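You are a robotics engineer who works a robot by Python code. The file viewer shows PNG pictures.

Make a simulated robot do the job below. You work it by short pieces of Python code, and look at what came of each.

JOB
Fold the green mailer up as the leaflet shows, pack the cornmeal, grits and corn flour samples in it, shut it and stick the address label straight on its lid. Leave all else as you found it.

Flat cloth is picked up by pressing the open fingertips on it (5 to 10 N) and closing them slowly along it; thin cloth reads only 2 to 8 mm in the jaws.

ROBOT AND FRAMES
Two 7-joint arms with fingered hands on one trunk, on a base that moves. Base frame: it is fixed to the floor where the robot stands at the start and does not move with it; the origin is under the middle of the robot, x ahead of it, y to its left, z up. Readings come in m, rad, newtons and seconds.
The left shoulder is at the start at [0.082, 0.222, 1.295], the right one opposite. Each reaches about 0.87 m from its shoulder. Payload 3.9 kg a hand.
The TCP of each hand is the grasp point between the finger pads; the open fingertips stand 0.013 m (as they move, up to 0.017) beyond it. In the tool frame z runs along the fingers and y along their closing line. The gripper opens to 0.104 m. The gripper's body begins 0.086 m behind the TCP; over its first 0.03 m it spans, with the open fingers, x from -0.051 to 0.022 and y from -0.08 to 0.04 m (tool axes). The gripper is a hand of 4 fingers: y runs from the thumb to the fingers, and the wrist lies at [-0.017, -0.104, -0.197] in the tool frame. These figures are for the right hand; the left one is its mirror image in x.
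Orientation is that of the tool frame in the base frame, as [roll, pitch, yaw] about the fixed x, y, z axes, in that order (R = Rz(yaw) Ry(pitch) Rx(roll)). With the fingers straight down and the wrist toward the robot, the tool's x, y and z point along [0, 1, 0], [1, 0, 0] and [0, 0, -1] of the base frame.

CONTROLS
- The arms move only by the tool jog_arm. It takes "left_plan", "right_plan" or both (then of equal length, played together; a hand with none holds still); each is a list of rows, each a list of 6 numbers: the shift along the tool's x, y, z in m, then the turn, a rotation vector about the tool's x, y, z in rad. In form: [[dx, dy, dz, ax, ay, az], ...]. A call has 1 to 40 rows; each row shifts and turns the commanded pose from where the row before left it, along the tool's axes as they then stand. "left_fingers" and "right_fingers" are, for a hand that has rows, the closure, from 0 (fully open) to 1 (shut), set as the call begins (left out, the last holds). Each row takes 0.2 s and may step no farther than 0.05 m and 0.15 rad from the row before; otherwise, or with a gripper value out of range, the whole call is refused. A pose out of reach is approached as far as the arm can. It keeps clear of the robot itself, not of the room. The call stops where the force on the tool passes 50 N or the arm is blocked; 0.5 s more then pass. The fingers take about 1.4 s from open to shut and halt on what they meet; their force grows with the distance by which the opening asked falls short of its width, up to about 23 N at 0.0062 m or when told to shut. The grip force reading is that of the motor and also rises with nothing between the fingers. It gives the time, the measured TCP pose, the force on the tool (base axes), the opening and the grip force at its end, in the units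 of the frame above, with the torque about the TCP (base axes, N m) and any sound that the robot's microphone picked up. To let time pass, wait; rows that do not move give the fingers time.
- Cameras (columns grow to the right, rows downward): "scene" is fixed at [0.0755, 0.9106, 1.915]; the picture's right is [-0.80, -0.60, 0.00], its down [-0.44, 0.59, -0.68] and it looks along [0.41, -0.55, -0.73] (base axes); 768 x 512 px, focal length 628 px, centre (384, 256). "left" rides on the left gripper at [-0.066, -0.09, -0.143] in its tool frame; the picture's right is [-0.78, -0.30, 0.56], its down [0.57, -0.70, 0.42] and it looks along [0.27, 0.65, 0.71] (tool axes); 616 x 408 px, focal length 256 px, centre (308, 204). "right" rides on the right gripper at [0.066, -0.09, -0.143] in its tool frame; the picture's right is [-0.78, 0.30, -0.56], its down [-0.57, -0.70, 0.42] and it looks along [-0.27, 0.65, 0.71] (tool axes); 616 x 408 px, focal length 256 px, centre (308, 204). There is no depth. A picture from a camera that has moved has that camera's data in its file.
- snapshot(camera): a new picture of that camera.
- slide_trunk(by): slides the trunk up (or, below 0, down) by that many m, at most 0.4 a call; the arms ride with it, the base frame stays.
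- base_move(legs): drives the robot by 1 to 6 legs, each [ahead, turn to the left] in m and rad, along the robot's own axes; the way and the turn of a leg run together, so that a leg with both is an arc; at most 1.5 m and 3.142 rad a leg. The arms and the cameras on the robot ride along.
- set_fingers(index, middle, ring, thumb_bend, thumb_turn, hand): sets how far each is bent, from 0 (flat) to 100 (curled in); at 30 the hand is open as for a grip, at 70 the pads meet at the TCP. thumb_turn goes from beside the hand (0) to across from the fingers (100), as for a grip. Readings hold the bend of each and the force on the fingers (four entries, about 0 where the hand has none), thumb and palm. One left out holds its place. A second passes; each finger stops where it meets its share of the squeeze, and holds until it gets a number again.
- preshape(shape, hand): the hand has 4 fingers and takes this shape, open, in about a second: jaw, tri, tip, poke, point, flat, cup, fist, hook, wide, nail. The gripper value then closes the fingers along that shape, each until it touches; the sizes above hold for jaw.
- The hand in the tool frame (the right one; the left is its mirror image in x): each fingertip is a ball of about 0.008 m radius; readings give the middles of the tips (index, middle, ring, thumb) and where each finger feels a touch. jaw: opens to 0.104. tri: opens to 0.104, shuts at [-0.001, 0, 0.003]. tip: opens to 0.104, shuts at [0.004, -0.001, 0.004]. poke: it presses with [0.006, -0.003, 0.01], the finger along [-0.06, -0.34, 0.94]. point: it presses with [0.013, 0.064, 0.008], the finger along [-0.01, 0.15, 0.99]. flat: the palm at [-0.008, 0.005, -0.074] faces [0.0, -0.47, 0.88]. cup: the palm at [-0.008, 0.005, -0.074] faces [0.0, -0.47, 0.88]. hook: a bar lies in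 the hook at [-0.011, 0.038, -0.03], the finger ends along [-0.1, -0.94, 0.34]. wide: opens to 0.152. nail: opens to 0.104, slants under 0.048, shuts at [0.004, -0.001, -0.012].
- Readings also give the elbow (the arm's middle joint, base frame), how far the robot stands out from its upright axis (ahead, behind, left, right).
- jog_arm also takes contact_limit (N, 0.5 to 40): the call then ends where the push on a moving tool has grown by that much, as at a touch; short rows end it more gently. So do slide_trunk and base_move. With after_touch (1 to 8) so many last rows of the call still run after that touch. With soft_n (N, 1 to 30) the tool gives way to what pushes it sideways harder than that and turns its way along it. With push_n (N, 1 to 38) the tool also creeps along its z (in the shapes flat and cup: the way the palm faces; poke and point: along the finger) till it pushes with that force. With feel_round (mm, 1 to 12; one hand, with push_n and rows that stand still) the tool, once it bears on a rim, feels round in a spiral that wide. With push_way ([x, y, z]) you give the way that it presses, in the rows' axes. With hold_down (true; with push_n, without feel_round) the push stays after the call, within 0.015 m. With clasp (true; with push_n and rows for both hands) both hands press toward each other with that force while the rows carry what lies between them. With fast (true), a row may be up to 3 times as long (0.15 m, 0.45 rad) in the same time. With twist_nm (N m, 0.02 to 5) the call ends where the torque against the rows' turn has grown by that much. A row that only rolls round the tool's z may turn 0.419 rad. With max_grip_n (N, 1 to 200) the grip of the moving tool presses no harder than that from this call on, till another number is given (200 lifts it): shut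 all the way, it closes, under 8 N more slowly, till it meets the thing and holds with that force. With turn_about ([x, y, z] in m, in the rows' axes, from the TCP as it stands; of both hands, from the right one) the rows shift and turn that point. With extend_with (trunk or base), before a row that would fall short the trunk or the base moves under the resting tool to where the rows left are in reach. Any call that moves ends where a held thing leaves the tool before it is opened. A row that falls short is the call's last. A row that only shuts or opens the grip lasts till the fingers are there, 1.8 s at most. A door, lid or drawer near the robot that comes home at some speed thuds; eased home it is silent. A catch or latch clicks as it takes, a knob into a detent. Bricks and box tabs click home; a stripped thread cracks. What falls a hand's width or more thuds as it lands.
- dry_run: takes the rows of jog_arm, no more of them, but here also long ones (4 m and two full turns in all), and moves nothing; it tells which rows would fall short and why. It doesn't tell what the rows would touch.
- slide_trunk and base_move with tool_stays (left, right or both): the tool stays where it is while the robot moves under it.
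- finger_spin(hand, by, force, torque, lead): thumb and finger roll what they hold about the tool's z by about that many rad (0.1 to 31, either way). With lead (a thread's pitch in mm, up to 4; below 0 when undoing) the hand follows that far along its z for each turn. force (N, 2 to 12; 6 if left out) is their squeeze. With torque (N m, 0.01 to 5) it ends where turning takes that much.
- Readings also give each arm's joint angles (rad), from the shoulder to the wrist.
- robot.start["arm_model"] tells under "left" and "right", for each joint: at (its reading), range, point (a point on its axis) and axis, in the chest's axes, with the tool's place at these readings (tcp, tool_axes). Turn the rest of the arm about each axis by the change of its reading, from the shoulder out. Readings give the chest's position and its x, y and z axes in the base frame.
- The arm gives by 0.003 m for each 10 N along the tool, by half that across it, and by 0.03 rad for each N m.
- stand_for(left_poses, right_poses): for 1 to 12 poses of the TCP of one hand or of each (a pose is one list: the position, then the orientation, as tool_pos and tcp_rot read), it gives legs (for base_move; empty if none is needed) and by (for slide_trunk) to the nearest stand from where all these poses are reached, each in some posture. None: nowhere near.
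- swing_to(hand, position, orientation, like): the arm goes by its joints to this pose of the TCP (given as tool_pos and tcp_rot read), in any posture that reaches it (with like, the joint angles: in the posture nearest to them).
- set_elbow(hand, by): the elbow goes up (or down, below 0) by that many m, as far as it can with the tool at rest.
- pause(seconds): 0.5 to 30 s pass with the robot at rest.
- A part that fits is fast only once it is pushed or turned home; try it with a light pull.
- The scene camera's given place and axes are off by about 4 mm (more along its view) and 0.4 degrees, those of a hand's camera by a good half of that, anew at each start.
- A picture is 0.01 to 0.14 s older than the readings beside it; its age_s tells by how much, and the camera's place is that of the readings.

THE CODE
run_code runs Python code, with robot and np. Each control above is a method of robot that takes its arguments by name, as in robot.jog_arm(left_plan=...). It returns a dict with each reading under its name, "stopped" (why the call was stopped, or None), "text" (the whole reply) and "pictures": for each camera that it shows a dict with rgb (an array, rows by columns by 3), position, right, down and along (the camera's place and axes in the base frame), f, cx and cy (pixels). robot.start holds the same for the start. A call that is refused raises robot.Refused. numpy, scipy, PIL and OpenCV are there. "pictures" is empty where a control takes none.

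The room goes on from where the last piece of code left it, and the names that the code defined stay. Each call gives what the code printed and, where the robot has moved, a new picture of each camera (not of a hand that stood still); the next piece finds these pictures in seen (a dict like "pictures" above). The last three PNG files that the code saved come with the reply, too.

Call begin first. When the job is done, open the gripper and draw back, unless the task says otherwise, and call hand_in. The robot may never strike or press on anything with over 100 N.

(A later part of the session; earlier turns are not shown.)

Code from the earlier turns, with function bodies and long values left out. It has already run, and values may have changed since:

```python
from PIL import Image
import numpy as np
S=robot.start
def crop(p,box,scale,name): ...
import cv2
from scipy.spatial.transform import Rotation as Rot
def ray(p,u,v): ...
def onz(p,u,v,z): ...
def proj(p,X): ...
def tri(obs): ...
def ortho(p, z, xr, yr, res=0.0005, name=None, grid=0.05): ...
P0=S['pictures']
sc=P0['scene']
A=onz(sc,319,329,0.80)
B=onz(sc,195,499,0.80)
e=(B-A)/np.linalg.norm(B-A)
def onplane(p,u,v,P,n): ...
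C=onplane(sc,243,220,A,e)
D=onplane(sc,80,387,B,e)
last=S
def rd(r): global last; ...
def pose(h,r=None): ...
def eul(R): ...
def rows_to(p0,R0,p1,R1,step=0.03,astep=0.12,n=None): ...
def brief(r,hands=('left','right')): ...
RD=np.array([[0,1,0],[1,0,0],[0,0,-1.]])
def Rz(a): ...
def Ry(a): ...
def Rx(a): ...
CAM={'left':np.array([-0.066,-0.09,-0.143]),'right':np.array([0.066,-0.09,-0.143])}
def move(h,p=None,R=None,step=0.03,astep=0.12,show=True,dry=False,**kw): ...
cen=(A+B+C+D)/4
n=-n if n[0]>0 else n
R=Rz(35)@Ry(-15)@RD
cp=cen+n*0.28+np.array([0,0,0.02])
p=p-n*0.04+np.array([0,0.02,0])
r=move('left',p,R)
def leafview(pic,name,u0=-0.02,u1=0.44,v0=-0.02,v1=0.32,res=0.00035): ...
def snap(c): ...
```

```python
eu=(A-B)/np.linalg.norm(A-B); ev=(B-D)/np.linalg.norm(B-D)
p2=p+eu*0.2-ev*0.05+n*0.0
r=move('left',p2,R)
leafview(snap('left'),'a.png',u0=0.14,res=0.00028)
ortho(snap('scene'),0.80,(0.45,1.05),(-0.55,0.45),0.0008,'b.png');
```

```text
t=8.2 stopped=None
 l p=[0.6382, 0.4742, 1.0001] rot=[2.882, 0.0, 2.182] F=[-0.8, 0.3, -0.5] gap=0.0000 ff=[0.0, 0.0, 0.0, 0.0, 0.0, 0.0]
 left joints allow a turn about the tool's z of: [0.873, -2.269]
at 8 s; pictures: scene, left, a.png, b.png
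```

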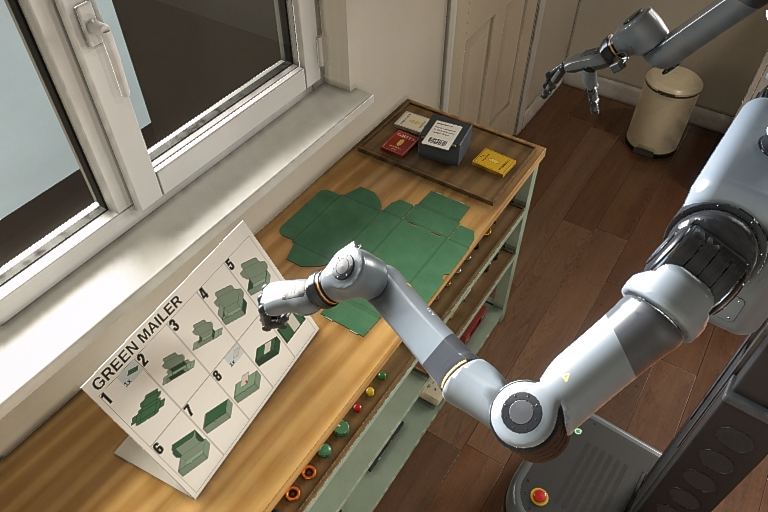

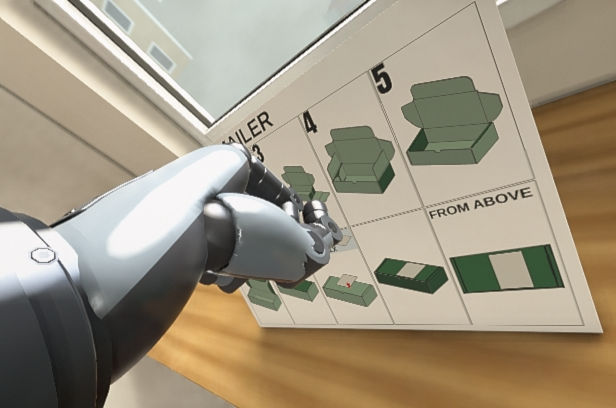

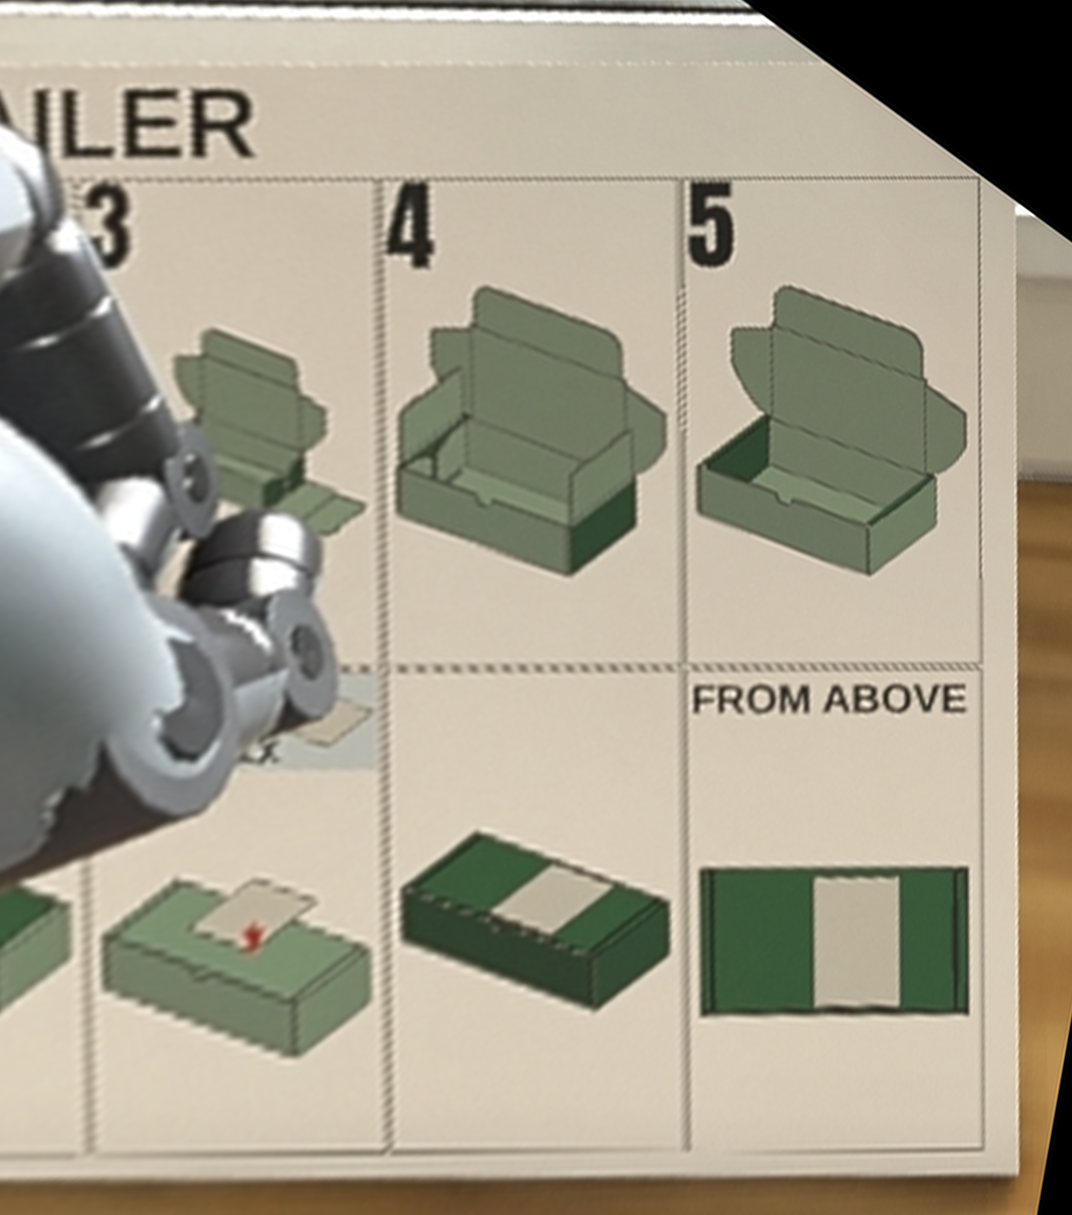

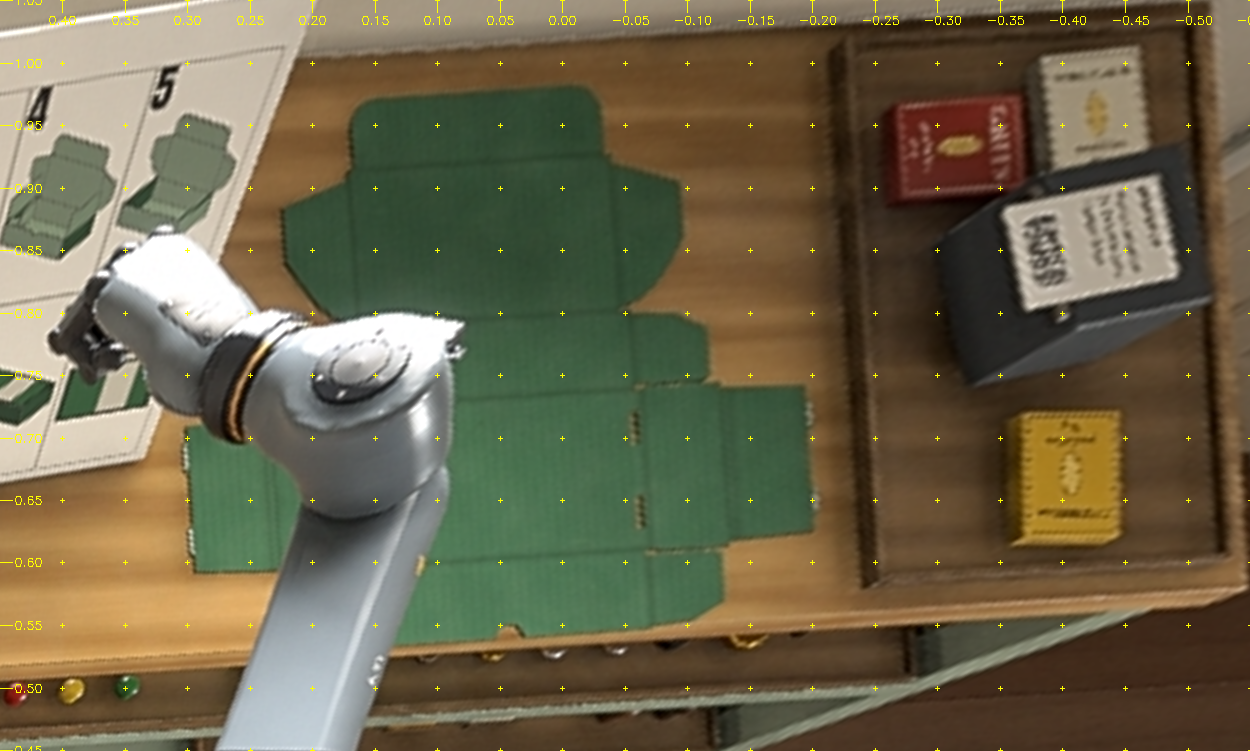

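```python
p,Rc=pose('left')
move('left',p+np.array([-0.08,-0.05,0.05]),Rc,show=False)
move('left',[0.5,0.2,1.05],RD)
FK={}
for b in (0,15,30,45,60,70,85,100):
    r=rd(robot.set_fingers(index=b,middle=b,ring=b,thumb_bend=0,thumb_turn=0,hand='left'))
    FK[b]=r['left_fingertips']; print(b,r['left_bend'],r['left_fingertips'])
for tt in (0,50,100):
  for b in (0,30,50,70,100):
    r=rd(robot.set_fingers(index=0,middle=0,ring=0,thumb_bend=b,thumb_turn=tt,hand='left'))
    print('thumb',tt,b,r['left_bend'],r['left_fingertips'][3])
for s in ('poke','point','flat','cup','hook','wide','tri','tip','nail'):
    r=rd(robot.preshape(shape=s,hand='left')); print(s,r['left_bend'],r['left_fingertips'],r['left_finger_gap'])
```

```text
t=11.7 stopped=None
 l p=[0.4992, 0.1979, 1.0479] rot=[-3.141, -0.005, 1.573] F=[0.1, 1.4, -0.4] gap=0.0000 ff=[0.0, 0.0, 0.0, 0.0, 0.0, 0.0]
 left joints allow a turn about the tool's z of: [4.189, -1.571]
0 [86.0, 86.0, 87.0, 14.0, 57.0] [[-0.0077, -0.0012, -0.0361], [0.0106, -0.002, -0.0342], [0.0299, -0.0066, -0.0401], [-0.0613, -0.0628, -0.0174]]
15 [74.0, 71.0, 73.0, 0.0, 22.0] [[-0.0088, 0.0159, -0.0159], [0.0113, 0.0197, -0.0115], [0.0315, 0.0126, -0.0171], [-0.0975, -0.0606, -0.0604]]
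30 [69.0, 41.0, 50.0, 0.0, 0.0] [[-0.0095, 0.0203, -0.004], [0.0106, 0.0462, 0.0], [0.0328, 0.036, -0.0056], [-0.106, -0.0473, -0.0886]]
45 [50.0, 45.0, 45.0, 0.0, 0.0] [[-0.0103, 0.035, 0.0024], [0.0109, 0.0398, 0.0037], [0.0331, 0.0401, 0.0002], [-0.106, -0.0473, -0.0886]]
60 [60.0, 60.0, 60.0, 0.0, 0.0] [[-0.0089, 0.0211, 0.0039], [0.011, 0.0203, 0.0042], [0.0307, 0.0213, 0.0001], [-0.106, -0.0473, -0.0886]]
70 [70.0, 70.0, 70.0, 0.0, 0.0] [[-0.0069, 0.0075, 0.0044], [0.0108, 0.008, 0.0048], [0.03, 0.0084, -0.0008], [-0.106, -0.0473, -0.0886]]
85 [76.0, 79.0, 79.0, 0.0, 0.0] [[-0.006, -0.0053, -0.0051], [0.0106, -0.0095, -0.0128], [0.0284, -0.0137, -0.0154], [-0.106, -0.0473, -0.0886]]
100 [84.0, 90.0, 90.0, 0.0, 0.0] [[-0.0065, -0.0158, -0.0214], [0.0114, -0.0191, -0.0369], [0.0277, -0.0224, -0.0412], [-0.106, -0.0473, -0.0886]]
thumb 0 0 [67.0, 75.0, 76.0, 0.0, 0.0] [-0.106, -0.0473, -0.0886]
thumb 0 30 [32.0, 40.0, 45.0, 36.0, 0.0] [-0.1078, -0.0303, -0.0795]
thumb 0 50 [7.0, 10.0, 11.0, 46.0, 0.0] [-0.1007, -0.0085, -0.0696]
thumb 0 70 [0.0, 0.0, 1.0, 72.0, 0.0] [-0.0914, 0.0148, -0.06]
thumb 0 100 [0.0, 0.0, 0.0, 100.0, 0.0] [-0.0434, 0.0422, -0.0527]
thumb 50 0 [0.0, 0.0, 0.0, 36.0, 29.0] [-0.0915, -0.0341, -0.0367]
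thumb 50 30 [0.0, 0.0, 0.0, 31.0, 49.0] [-0.0711, -0.0557, -0.0209]
thumb 50 50 [0.0, 0.0, 0.0, 32.0, 50.0] [-0.0693, -0.0516, -0.0172]
thumb 50 70 [0.0, 0.0, 0.0, 40.0, 52.0] [-0.0606, -0.0119, -0.0123]
thumb 50 100 [0.0, 0.0, 0.0, 99.0, 52.0] [-0.0334, 0.0343, -0.0353]
thumb 100 0 [0.0, 0.0, 0.0, 35.0, 80.0] [-0.0279, -0.0488, 0.0026]
thumb 100 30 [0.0, 0.0, 0.0, 32.0, 98.0] [-0.0004, -0.0596, 0.0012]
thumb 100 50 [0.0, 0.0, 0.0, 32.0, 100.0] [0.0028, -0.0514, 0.0028]
thumb 100 70 [0.0, 0.0, 0.0, 33.0, 100.0] [0.0036, -0.0217, 0.0056]
thumb 100 100 [0.0, 0.0, 0.0, 36.0, 100.0] [-0.0031, 0.0094, 0.0003]
poke [71.0, 90.0, 92.0, 100.0, 85.0] [[-0.0071, -0.0008, 0.003], [0.0116, -0.0029, -0.0407], [0.0301, -0.0056, -0.0496], [-0.0177, 0.0022, -0.0336]] 0.0
point [28.0, 96.0, 96.0, 95.0, 83.0] [[-0.0126, 0.0635, 0.0001], [0.0111, -0.0086, -0.0505], [0.03, -0.0095, -0.0558], [-0.0215, 0.0311, -0.0267]] 0.0
flat [0.0, 6.0, 7.0, 36.0, 5.0] [[-0.0156, 0.0947, -0.0231], [0.0105, 0.097, -0.011], [0.038, 0.0909, -0.0171], [-0.043, 0.0544, -0.0453]] 0.0
cup [0.0, 0.0, 0.0, 33.0, 21.0] [[-0.0173, 0.0985, -0.0279], [0.0112, 0.1074, -0.0201], [0.0388, 0.1008, -0.0279], [-0.0518, 0.0444, -0.0375]] 0.0598
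hook [57.0, 49.0, 53.0, 74.0, 13.0] [[-0.0106, 0.0353, -0.015], [0.0111, 0.0393, -0.0082], [0.0332, 0.0351, -0.0119], [-0.048, 0.0489, -0.0421]] 0.0398
wide [17.0, 18.0, 18.0, 0.0, 93.0] [[-0.0146, 0.079, -0.0126], [0.0106, 0.0813, -0.0112], [0.037, 0.0762, -0.0117], [-0.0041, -0.0796, -0.0109]] 0.1449
tri [29.0, 29.0, 93.0, 25.0, 97.0] [[-0.012, 0.0594, 0.0024], [0.0106, 0.0624, 0.0021], [0.0295, -0.0055, -0.0494], [-0.0001, -0.0614, 0.0012]] 0.1016
tip [32.0, 92.0, 95.0, 30.0, 98.0] [[-0.0118, 0.0581, 0.0026], [0.0114, -0.0031, -0.0442], [0.0298, -0.0067, -0.0548], [-0.0001, -0.0596, 0.0003]] 0.0978
nail [32.0, 93.0, 95.0, 30.0, 98.0] [[-0.0118, 0.0581, 0.0026], [0.0114, -0.0027, -0.0455], [0.0298, -0.0067, -0.0548], [0.0003, -0.0613, 0.0005]] 0.0978
at 49 s; pictures: scene, left
```

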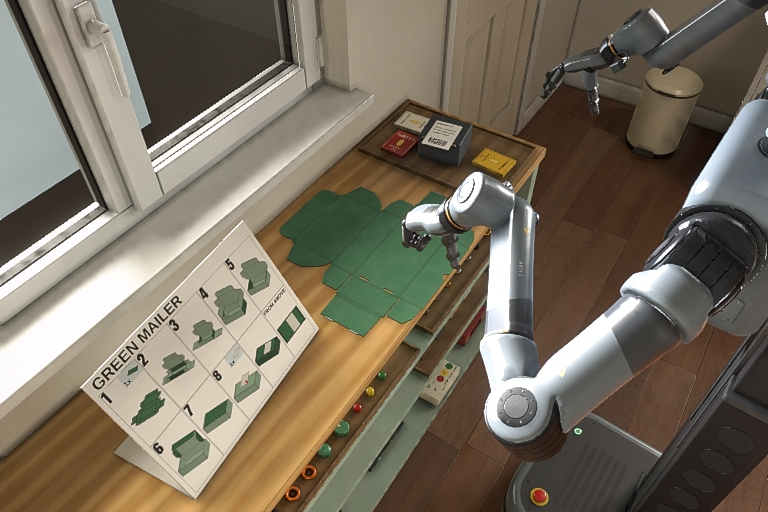

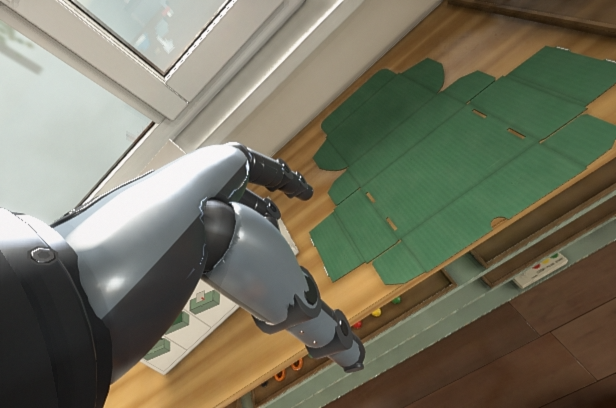

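```python
move('right',[0.5,-0.2,1.05],RD)
rd(robot.preshape(shape='fist',hand='left'))
R=Rz(-60)@Ry(-40)@RD
d=R@np.array([-0.33,0.61,0.97]);d/=np.linalg.norm(d)
tgt=np.array([0.5,-0.2,1.08])
p=tgt-d*0.24-R@CAM['left'];print(p)
move('left',p,R)
rd(robot.preshape(shape='nail',hand='right'))
ims=[]
def fingers(h,c,n=8,**kw):
    return rd(robot.jog_arm(**{h+'_plan':[[0]*6]*n,h+'_fingers':c},**kw))
for c in (0,0.5,0.7,0.85,1.0):
    r=fingers('right',c); print(c,r['right_finger_gap'],r['right_fingertips'],r['right_bend'])
    ims.append(snap('left'))
def tile(ims,name,cols=3,box=None,scale=1):
    out=[]
    for im in ims:
        im=Image.fromarray(im['rgb'] if isinstance(im,dict) else im)
        if box: im=im.crop(box)
        out.append(im.resize((int(im.width*scale),int(im.height*scale)),Image.LANCZOS))
    w,h=out[0].size; rows=(len(out)+cols-1)//cols
    T=Image.new('RGB',(w*cols,h*rows))
    for i,im in enumerate(out): T.paste(im,((i%cols)*w,(i//cols)*h))
    T.save(name)
tile(ims,'a.png',3,(330,0,616,300),1.8)
```

```text
t=53.0 stopped=None
 r p=[0.4986, -0.1991, 1.0504] rot=[3.142, 0.001, 1.57] F=[0.2, 0.0, -0.5] gap=0.1036 ff=[0.1, 0.1, 0.1, 0.1, 0.1, 0.0]
 right joints allow a turn about the tool's z of: [0.698, -1.571]
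[ 0.58533814 -0.0829725   1.09894441]
t=57.5 stopped=None
 l p=[0.5882, -0.0814, 1.0978] rot=[2.446, 0.005, 0.525] F=[0.3, -0.3, 0.3] gap=0.0000 ff=[0.0, 0.0, 0.0, 0.1, 0.1, 0.0]
 left joints allow a turn about the tool's z of: [0.175, -1.222]
0 0.0984 [[0.0119, 0.0585, 0.0033], [-0.0107, -0.0028, -0.0454], [-0.0294, -0.0066, -0.0534], [-0.0004, -0.0598, 0.0009]] [32.0, 93.0, 95.0, 30.0, 98.0]
0.5 0.0518 [[0.0098, 0.0329, -0.0092], [-0.0117, -0.0036, -0.0448], [-0.0294, -0.0066, -0.0534], [0.0005, -0.0345, -0.0114]] [57.0, 93.0, 95.0, 40.0, 100.0]
0.7 0.0309 [[0.0086, 0.0217, -0.012], [-0.0111, -0.0023, -0.0456], [-0.0294, -0.0066, -0.0534], [0.0012, -0.0234, -0.0128]] [70.0, 93.0, 95.0, 50.0, 100.0]
0.85 0.0158 [[0.0097, 0.0151, -0.0121], [-0.0112, -0.0044, -0.0465], [-0.0294, -0.0066, -0.0534], [0.0002, -0.0164, -0.0134]] [73.0, 93.0, 95.0, 50.0, 100.0]
1.0 0.0 [[0.0069, 0.001, -0.0139], [-0.0105, -0.0026, -0.0544], [-0.0297, -0.0058, -0.0621], [-0.0022, -0.0042, -0.0136]] [77.0, 99.0, 100.0, 57.0, 100.0]
at 71 s; pictures: scene, right, left, a.png
```

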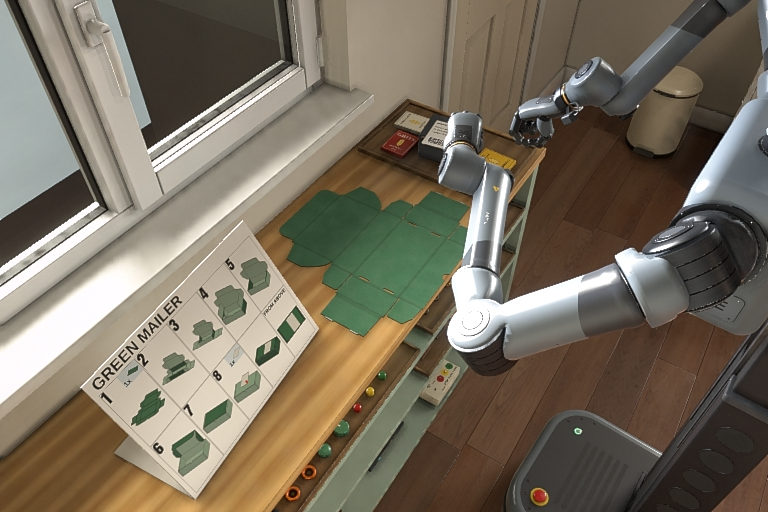

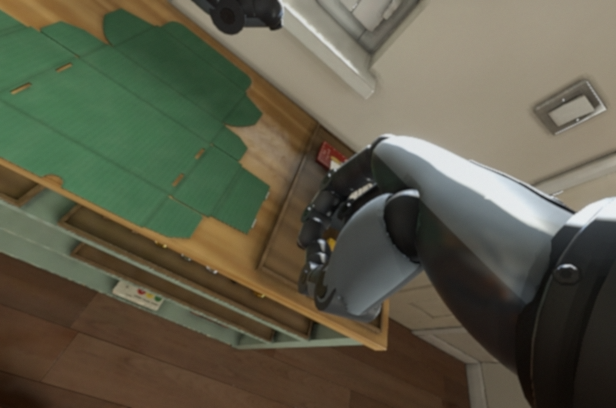

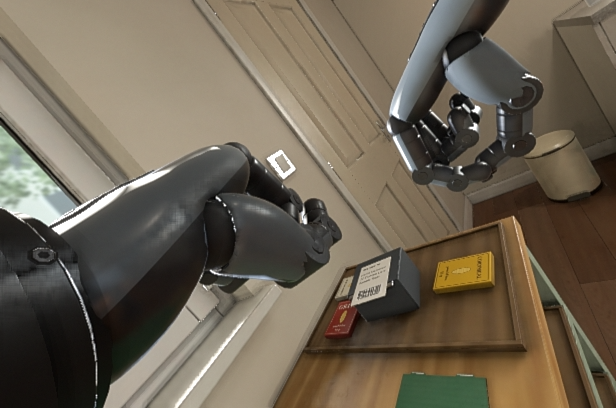

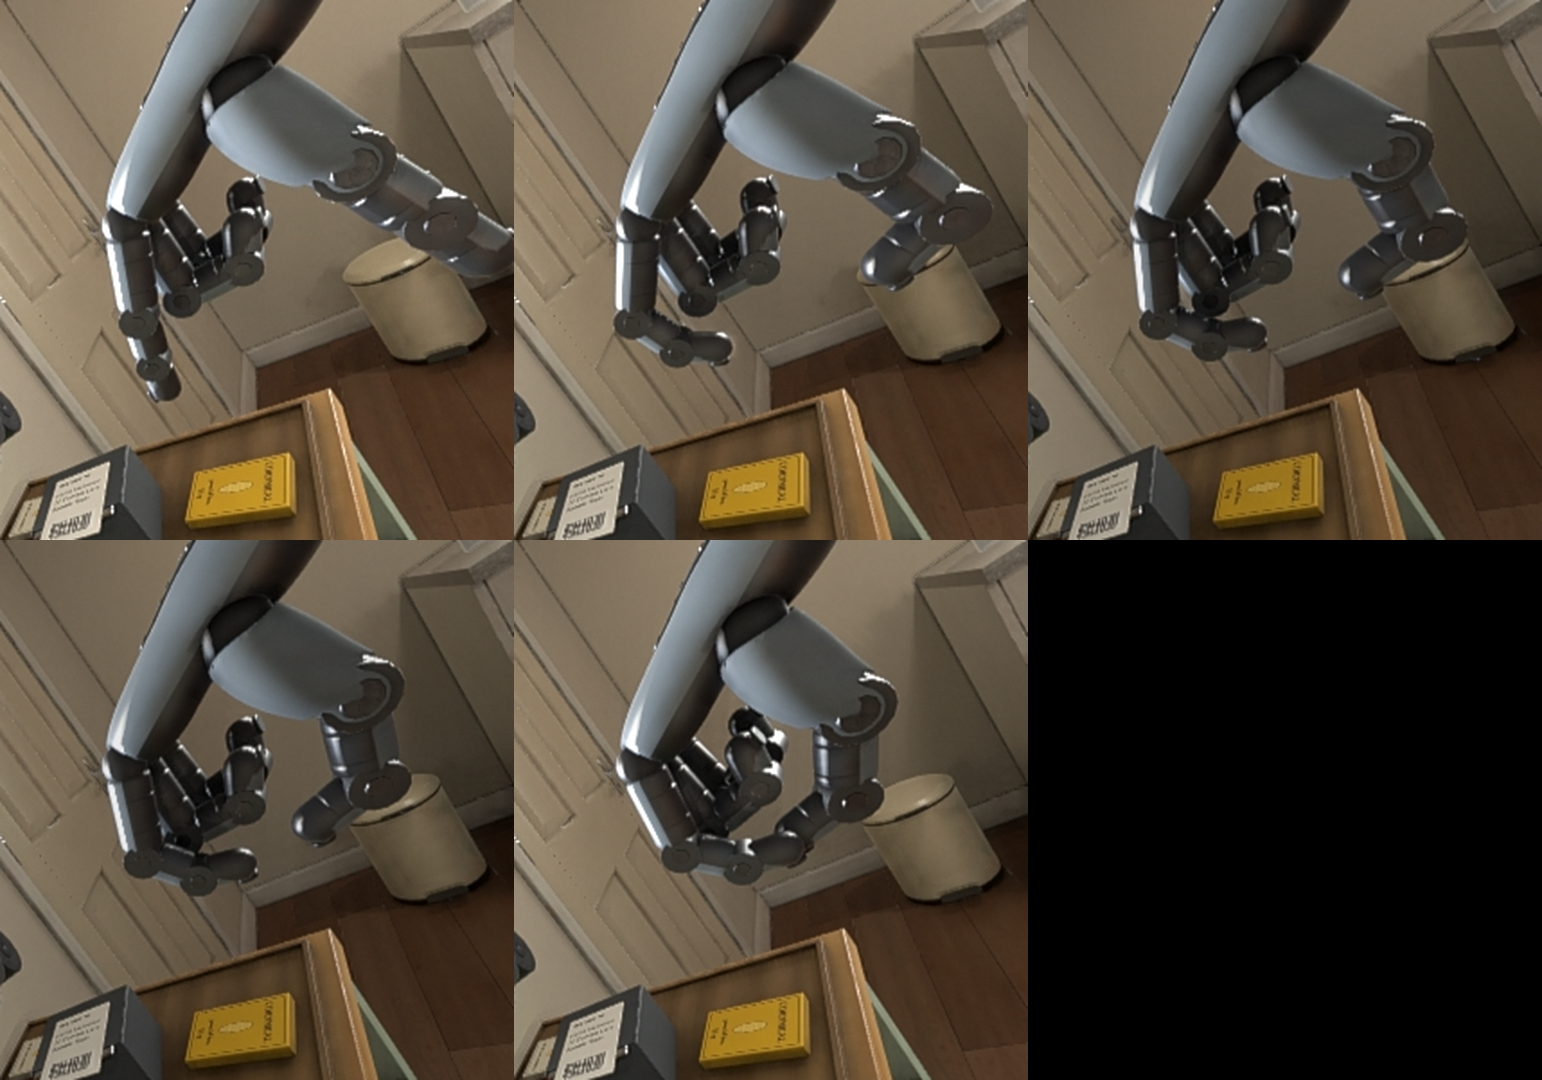

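```python
def planeview(pic,O,eu,ev,ur,vr,res,name=None,grid=0.01,lab=0.02):
    us=np.arange(ur[0],ur[1],res);vs=np.arange(vr[0],vr[1],res)
    U,V=np.meshgrid(us,vs)
    Pn=np.asarray(O)+U[...,None]*np.asarray(eu)+V[...,None]*np.asarray(ev)
    uv=proj(pic,Pn).astype(np.float32)
    im=cv2.remap(np.ascontiguousarray(pic['rgb']),uv[...,0],uv[...,1],cv2.INTER_CUBIC)
    im=(255*(im/255.)**0.7).astype(np.uint8)
    if grid:
        for u in np.arange(np.ceil(ur[0]/grid),ur[1]/grid)*grid:
            c=int(round((u-ur[0])/res))
            if abs(u/lab-round(u/lab))<1e-6: cv2.putText(im,'%d'%round(u*1000),(c-10,12),0,0.4,(255,255,0),1)
            for v in np.arange(np.ceil(vr[0]/grid),vr[1]/grid)*grid:
                cv2.circle(im,(c,int(round((v-vr[0])/res))),1,(255,255,0),-1)
        for v in np.arange(np.ceil(vr[0]/lab),vr[1]/lab)*lab:
            cv2.putText(im,'%d'%round(v*1000),(2,int(round((v-vr[0])/res))+4),0,0.4,(255,255,0),1)
    if name: Image.fromarray(im).save(name)
    return im
def handview(pic,h='right',x=0.008,ur=(-0.09,0.09),vr=(-0.14,0.03),res=0.00025):
    p,R=pose(h); return planeview(pic,p+R[:,0]*x,R[:,1],R[:,2],ur,vr,res)
tile([handview(ims[i]) for i in (0,1,2,3)],'a.png',2)
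out=[]
for s in ('poke','point','jaw','flat','hook','fist'):
    rd(robot.preshape(shape=s,hand='right'));r=rd(robot.pause(seconds=2))
    print(s,r['right_bend'],r['right_fingertips'])
    out.append(handview(snap('left'),ur=(-0.08,0.12),vr=(-0.15,0.03),res=0.0004))
tile(out,'b.png',3)
```

```text
poke [75.0, 93.0, 95.0, 100.0, 84.0] [[0.006, -0.0131, -0.0034], [-0.0106, -0.0041, -0.0457], [-0.03, -0.0069, -0.054], [0.0182, 0.0004, -0.0349]]
point [29.0, 100.0, 100.0, 100.0, 87.0] [[0.0133, 0.0633, -0.0008], [-0.0112, -0.0063, -0.0562], [-0.0297, -0.0096, -0.0618], [0.0181, 0.0306, -0.0266]]
jaw [31.0, 30.0, 30.0, 34.0, 98.0] [[0.0127, 0.0585, 0.0037], [-0.0107, 0.0607, 0.0043], [-0.0349, 0.0596, -0.0001], [0.0002, -0.0603, 0.001]]
flat [1.0, 0.0, 1.0, 70.0, 0.0] [[0.0159, 0.0953, -0.0241], [-0.0104, 0.1062, -0.0186], [-0.0379, 0.0942, -0.0189], [0.0413, 0.0556, -0.0473]]
hook [59.0, 53.0, 58.0, 76.0, 13.0] [[0.0106, 0.0343, -0.0154], [-0.0109, 0.0363, -0.0098], [-0.0329, 0.032, -0.0162], [0.0501, 0.0476, -0.0421]]
fist [99.0, 100.0, 100.0, 85.0, 84.0] [[0.0078, -0.0047, -0.0565], [-0.0119, -0.0072, -0.0553], [-0.0302, -0.0093, -0.0611], [0.0212, 0.0167, -0.019]]
at 92 s; pictures: scene, a.png, b.png
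```

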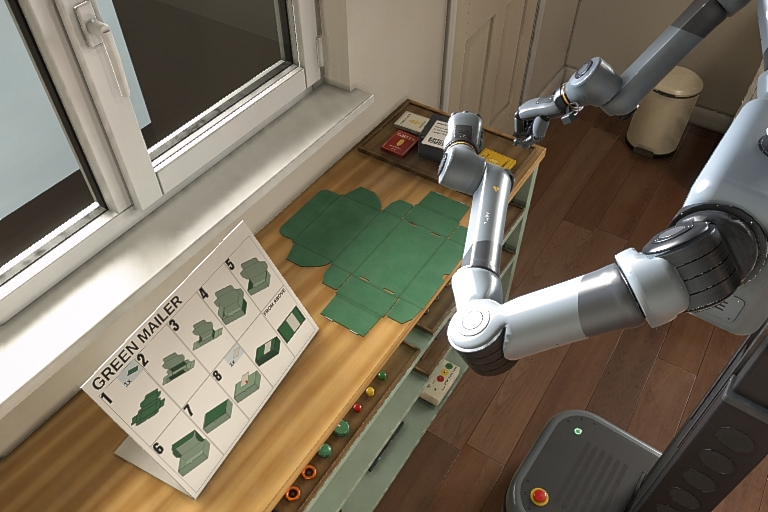

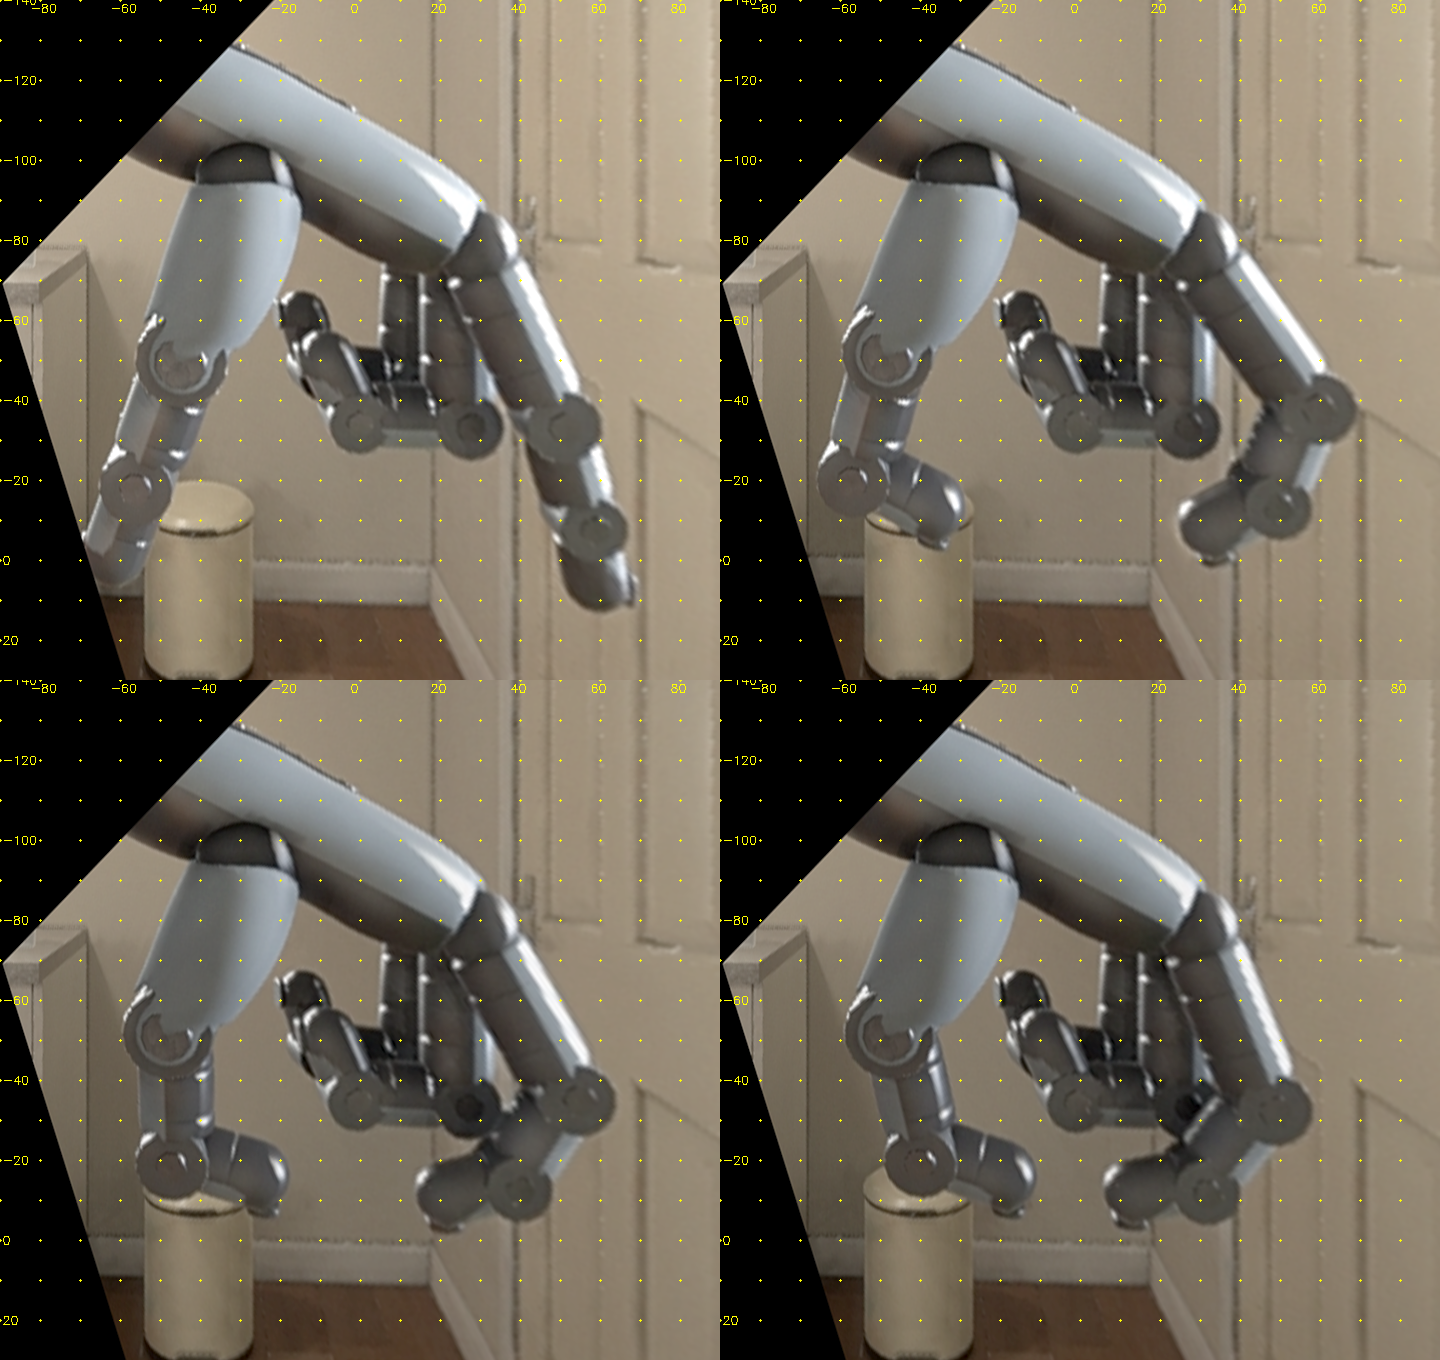

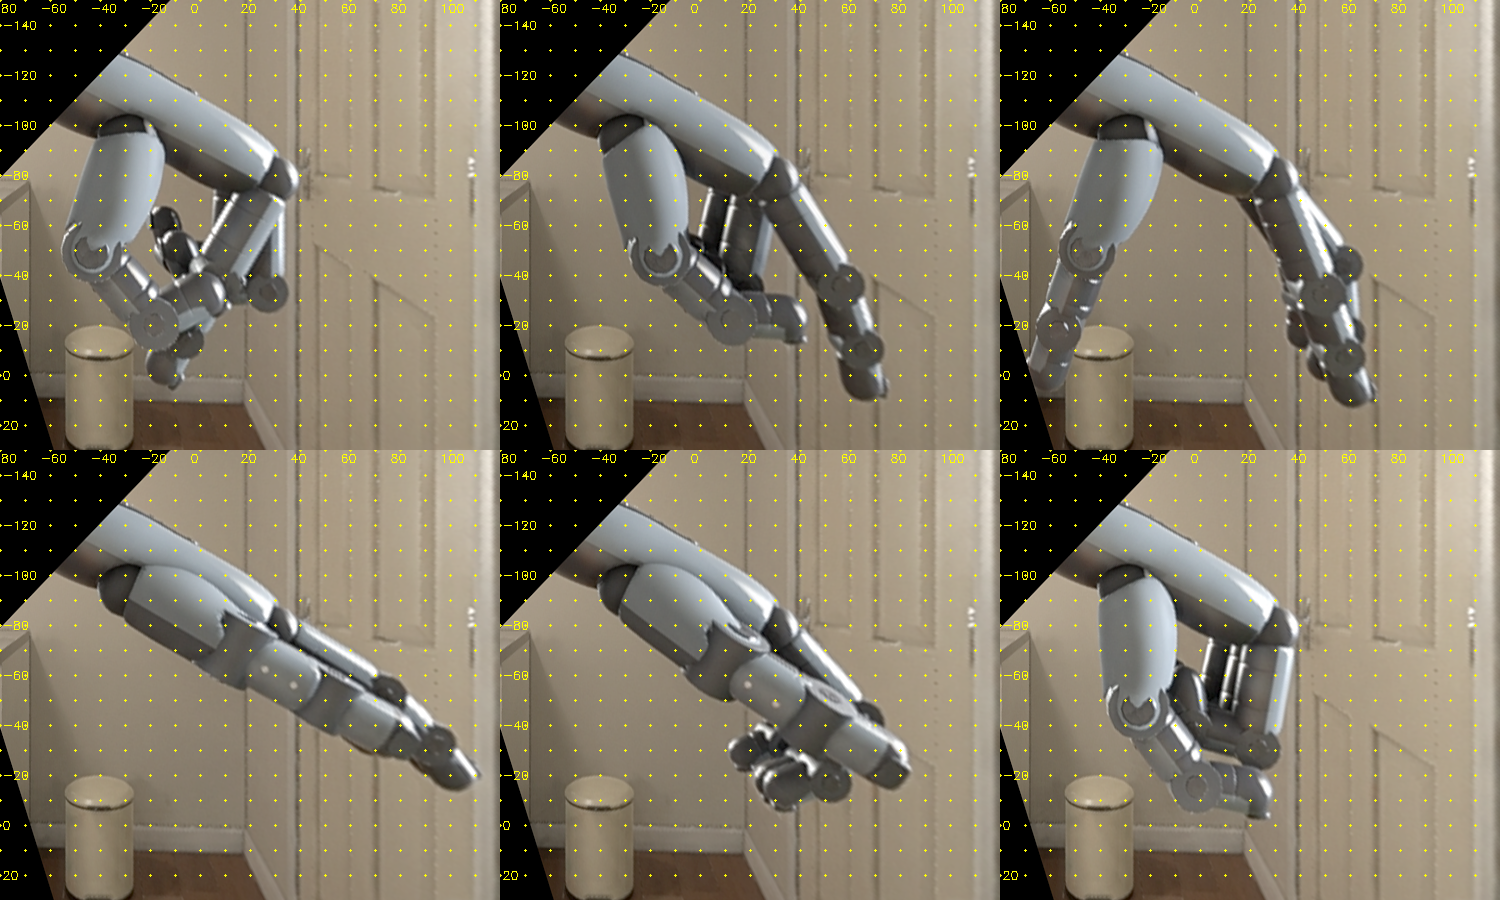

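```python
def move2(pl=None,Rl=None,pr=None,Rr=None,step=0.03,astep=0.12,show=True,**kw):
    a=pose('left');b=pose('right')
    pl=a[0] if pl is None else np.array(pl,float);Rl=a[1] if Rl is None else Rl
    pr=b[0] if pr is None else np.array(pr,float);Rr=b[1] if Rr is None else Rr
    n=max(len(rows_to(*a,pl,Rl,step,astep)),len(rows_to(*b,pr,Rr,step,astep)))
    r=rd(robot.jog_arm(left_plan=rows_to(*a,pl,Rl,n=n),right_plan=rows_to(*b,pr,Rr,n=n),**kw))
    if show: brief(r)
    return r
move('left',[0.55,0.15,1.08],RD,show=False)
move2([0.48,0.2,1.0],RD,[0.48,-0.15,1.0],RD)
r=rd(robot.base_move(legs=[[0.13,0.063]]));print(r['text'])
```

```text
t=96.2 stopped=None
 l p=[0.4805, 0.2003, 1.0002] rot=[3.141, -0.002, 1.569] F=[0.4, 0.2, 0.3] gap=0.0000 ff=[0.0, 0.0, 0.0, 0.1, 0.1, 0.0]
 r p=[0.4802, -0.1493, 1.002] rot=[3.142, 0.001, 1.57] F=[0.1, -0.4, -0.8] gap=0.0000 ff=[0.0, 0.0, 0.0, 0.1, 0.1, 0.0]
 left joints allow a turn about the tool's z of: [4.189, -0.873]
 right joints allow a turn about the tool's z of: [0.0, -1.222]
t: 98.0
left_tool_pos: [0.596, 0.2335, 1.0003]
left_tcp_rot: [-3.139, -0.004, 1.631]
left_wrist_force: [-0.3, 0.9, 0.0]
left_wrist_torque: [0.0, -0.02, 0.01]
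left_finger_gap: 0.0
left_finger_force: 0.0
left_shape: fist
left_bend: [100.0, 100.0, 100.0, 86.0, 84.0]
left_finger forces: [0.0, 0.0, 0.0, 0.0, 0.1, 0.1]
left_fingertips: [[-0.0079, -0.0047, -0.0573], [0.0111, -0.0073, -0.0553], [0.0301, -0.0106, -0.0622], [-0.021, 0.0177, -0.0189]]
left_joint angles: [0.192, 1.084, -0.607, 2.388, 0.407, -1.34, 1.075]
left_elbow: [0.2382, 0.4791, 1.1489]
right_tool_pos: [0.6163, -0.1161, 1.0024]
right_tcp_rot: [-3.141, 0.0, 1.633]
right_wrist_force: [-0.4, 1.3, -0.3]
right_wrist_torque: [0.01, 0.01, -0.01]
right_finger_gap: 0.0
right_finger_force: 0.1
right_shape: fist
right_bend: [99.0, 100.0, 100.0, 85.0, 84.0]
right_finger forces: [0.0, 0.0, 0.0, 0.0, 0.0, 0.0]
right_fingertips: [[0.0078, -0.0047, -0.0565], [-0.0119, -0.0072, -0.0553], [-0.0302, -0.0093, -0.0611], [0.0212, 0.0167, -0.019]]
right_joint angles: [-1.147, 2.564, 0.714, 2.309, 0.55, -0.782, 2.028]
right_elbow: [0.3936, -0.3812, 1.4237]
trunk travel left (down, up): [-0.743, 0.197]
robot x, y, heading: [0.1307, 0.002, 0.064]
stands out: [0.525, 0.235, 0.542, 0.478]
chest position: [0.1282, 0.004, 1.2901]
chest axes: [[0.998, 0.0629, 0.0004], [-0.0629, 0.998, 0.0], [-0.0004, 0.0, 1.0]]
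at 98 s; pictures: scene, right, left
```

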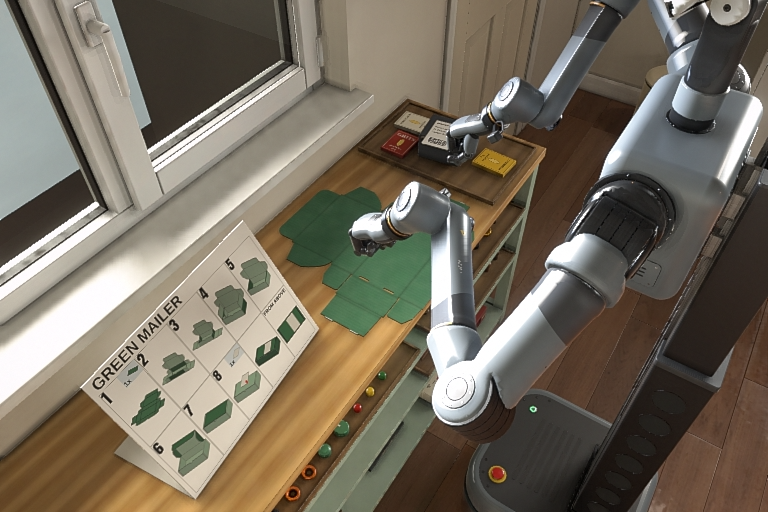

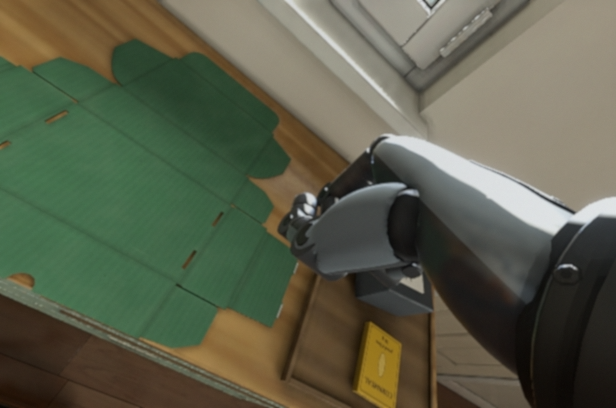

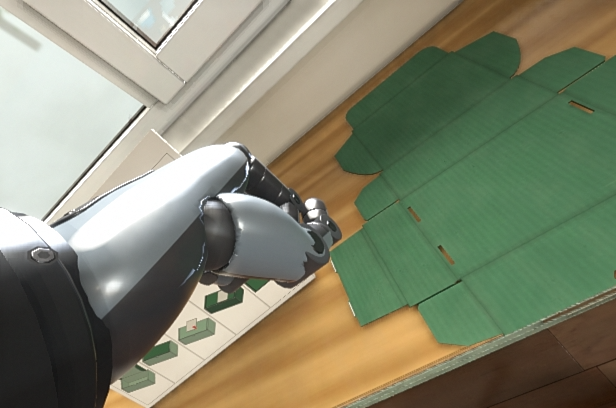

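```python
AM=S['arm_model']
def fk(h,q,r=None,allpts=False):
    r=r or last; m=AM[h]
    Rc=np.array(r['chest axes']).T; pc=np.array(r['chest position'])
    T=np.eye(3);t=np.zeros(3);pts=[];axs=[]
    for i in range(7):
        a=np.array(m['axis'][i]);a=a/np.linalg.norm(a);c=np.array(m['point'][i])
        pts.append(pc+Rc@(T@c+t));axs.append(Rc@T@a)
        Ri=Rot.from_rotvec(a*(q[i]-m['at'][i])).as_matrix()
        t=T@(c-Ri@c)+t;T=T@Ri
    p=pc+Rc@(T@np.array(m['tcp'])+t);R=Rc@T@np.array(m['tool_axes']).T
    return (p,R,np.array(pts),np.array(axs)) if allpts else (p,R)
for h in ('left','right'):
    p,R=fk(h,last[h+'_joint angles']);print(p,eul(R))
print(fk('right',last['left_joint angles']))
from scipy.optimize import least_squares
def ik(h,p,R,q0,r=None,w=0.01,qn=None):
    rg=np.array(AM[h]['range']);qn=np.array(q0 if qn is None else qn)
    def f(q):
        pp,RR=fk(h,q,r)
        return np.r_[(pp-p)*5,Rot.from_matrix(RR@R.T).as_rotvec(),w*(q-qn)]
    s=least_squares(f,np.clip(q0,rg[:,0]+0.06,rg[:,1]-0.06),bounds=(rg[:,0]+0.05,rg[:,1]-0.05))
    e=f(s.x);return s.x,np.linalg.norm(e[:3])/5,np.linalg.norm(e[3:6])
QN=np.array([0.3,0.9,-0.5,1.8,0.4,-0.7,1.0])
for yaw in (-30,0,45,90,135):
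  for pitch in (-30,0,30,55):
    R=Rz(3.6+yaw)@Ry(pitch)@RD
    q,e1,e2=ik('right',np.array([0.67,-0.05,0.84]),R,QN)
    print(yaw,pitch,np.round(q,2),round(e1,3),round(e2,3),np.round(fk('right',q,allpts=True)[2][3],2))
```

```text
[0.59582818 0.23311181 0.99998538] [-3.1410387500986174, -0.0011377989337886252, 1.631676978916825]
[ 0.61639957 -0.11719395  1.00119502] [-3.139934990566874, -0.0006066843471266292, 1.6326411150955265]
(array([ 0.62090762, -0.16446809,  0.99999499]), array([[-6.50688668e-02,  9.97861098e-01, -5.23283555e-04],
       [ 9.97860168e-01,  6.50682495e-02, -1.32856431e-03],
       [-1.26638503e-03, -6.07857355e-04, -9.99999293e-01]]))
-30 -30 [ 0.29  0.32 -1.11  1.44 -0.77 -1.48  1.83] 0.0 0.0 [ 0.32 -0.27  1.02]
-30 0 [ 0.35  0.36 -0.91  1.63 -0.16 -1.5   1.52] 0.0 0.0 [ 0.34 -0.28  1.03]
-30 30 [ 0.54  0.42 -0.79  1.52  0.55 -1.57  1.35] 0.0 0.0 [ 0.39 -0.28  1.07]
-30 55 [ 0.71  0.32 -0.65  1.1   0.95 -1.67  1.1 ] 0.0 0.0 [ 0.43 -0.25  1.1 ]
0 -30 [ 0.11  0.54 -0.96  1.63 -0.89 -0.85  1.65] 0.0 0.0 [ 0.27 -0.34  1.03]
0 0 [ 0.32  0.55 -0.92  1.76  0.01 -1.17  1.11] 0.0 0.0 [ 0.33 -0.33  1.05]
0 30 [ 0.62  0.47 -0.88  1.49  0.68 -1.46  0.88] 0.0 0.0 [ 0.41 -0.29  1.09]
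0 55 [ 0.87  0.2  -0.74  0.84  0.91 -1.68  0.59] 0.0 0.0 [ 0.46 -0.2   1.12]
45 -30 [ 0.19  0.8  -0.92  1.67  0.12 -0.01  0.55] 0.0 0.0 [ 0.3  -0.4   1.08]
45 0 [ 0.5   0.81 -1.02  1.79  0.68 -0.74  0.28] 0.0 0.0 [ 0.37 -0.38  1.11]
45 30 [ 0.71  0.5  -0.98  1.47  0.85 -1.37  0.15] 0.0 0.0 [ 0.43 -0.29  1.11]
45 55 [ 0.94  0.11 -0.95  0.79  0.84 -1.66 -0.04] 0.0 0.001 [ 0.46 -0.17  1.13]
90 -30 [ 0.78  0.76 -1.45  0.99 -0.22  0.99  0.94] 0.0 0.0 [ 0.43 -0.35  1.14]
90 0 [ 0.53  0.58 -0.7   1.52  1.31 -1.18 -0.99] 0.0 0.0 [ 0.39 -0.33  1.09]
90 30 [ 0.77  0.51 -1.05  1.47  0.99 -1.37 -0.6 ] 0.0 0.0 [ 0.44 -0.29  1.12]
90 55 [ 0.9   0.26 -1.21  1.17  0.8  -1.62 -0.5 ] 0.0 0.0 [ 0.46 -0.21  1.12]
135 -30 [ 1.11  0.28 -2.52  0.26  0.38  1.72  0.57] 0.022 0.121 [ 0.48 -0.22  1.15]
135 0 [ 0.76  0.34 -0.66  1.08  1.35 -1.67 -1.77] 0.0 0.001 [ 0.44 -0.25  1.11]
135 30 [ 0.81  0.54 -1.11  1.52  1.08 -1.42 -1.33] 0.0 0.0 [ 0.45 -0.29  1.13]
135 55 [ 0.92  0.5  -1.44  1.58  0.73 -1.43 -0.97] 0.0 0.0 [ 0.46 -0.28  1.14]
at 98 s; pictures: none, as the robot has not moved
```

```python
YAW=3.6
def ori(yaw=0,pitch=0,roll=0): return Rz(YAW+yaw)@Ry(pitch)@Rx(roll)@RD
move('right',[0.62,-0.14,1.10],ori(),show=False)
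p=np.array([0.62,-0.14,1.08]);R=ori(20)
q,e1,e2=ik('right',p,R,QN,qn=[0.3,0.9,-0.7,2.2,0.4,-1.0,0.8]);print(q,e1,e2)
q0=np.array(last['right_joint angles'])
for s in np.linspace(0,1,6): print(np.round(fk('right',q0+(q-q0)*s)[0],3))
try:
    r=rd(robot.swing_to(hand='right',position=p.tolist(),orientation=eul(R),like=q.tolist()));brief(r);print(r['right_joint angles'])
except robot.Refused as e: print(e)
```

```text
[ 0.30869562  1.14871634 -0.41334564  2.46022765  0.81909379 -1.3286372
  0.73838141] 1.4899541359570213e-05 7.657749591086873e-05
[ 0.621 -0.141  1.099]
[ 0.642 -0.229  1.129]
[ 0.641 -0.277  1.131]
[ 0.636 -0.277  1.111]
[ 0.631 -0.227  1.089]
[ 0.62 -0.14  1.08]
t=102.0 stopped=None
 l p=[0.5961, 0.2333, 1.0005] rot=[-3.139, -0.005, 1.631] F=[-0.1, -0.2, 0.3] gap=0.0000 ff=[0.0, 0.0, 0.0, 0.0, 0.0, 0.1]
 r p=[0.6201, -0.1385, 1.0813] rot=[3.137, 0.003, 1.981] F=[0.4, -0.3, 0.4] gap=0.0000 ff=[0.0, 0.1, 0.0, 0.0, 0.0, 0.0]
[0.314, 1.157, -0.421, 2.464, 0.815, -1.325, 0.749]
at 102 s; pictures: scene, right
```

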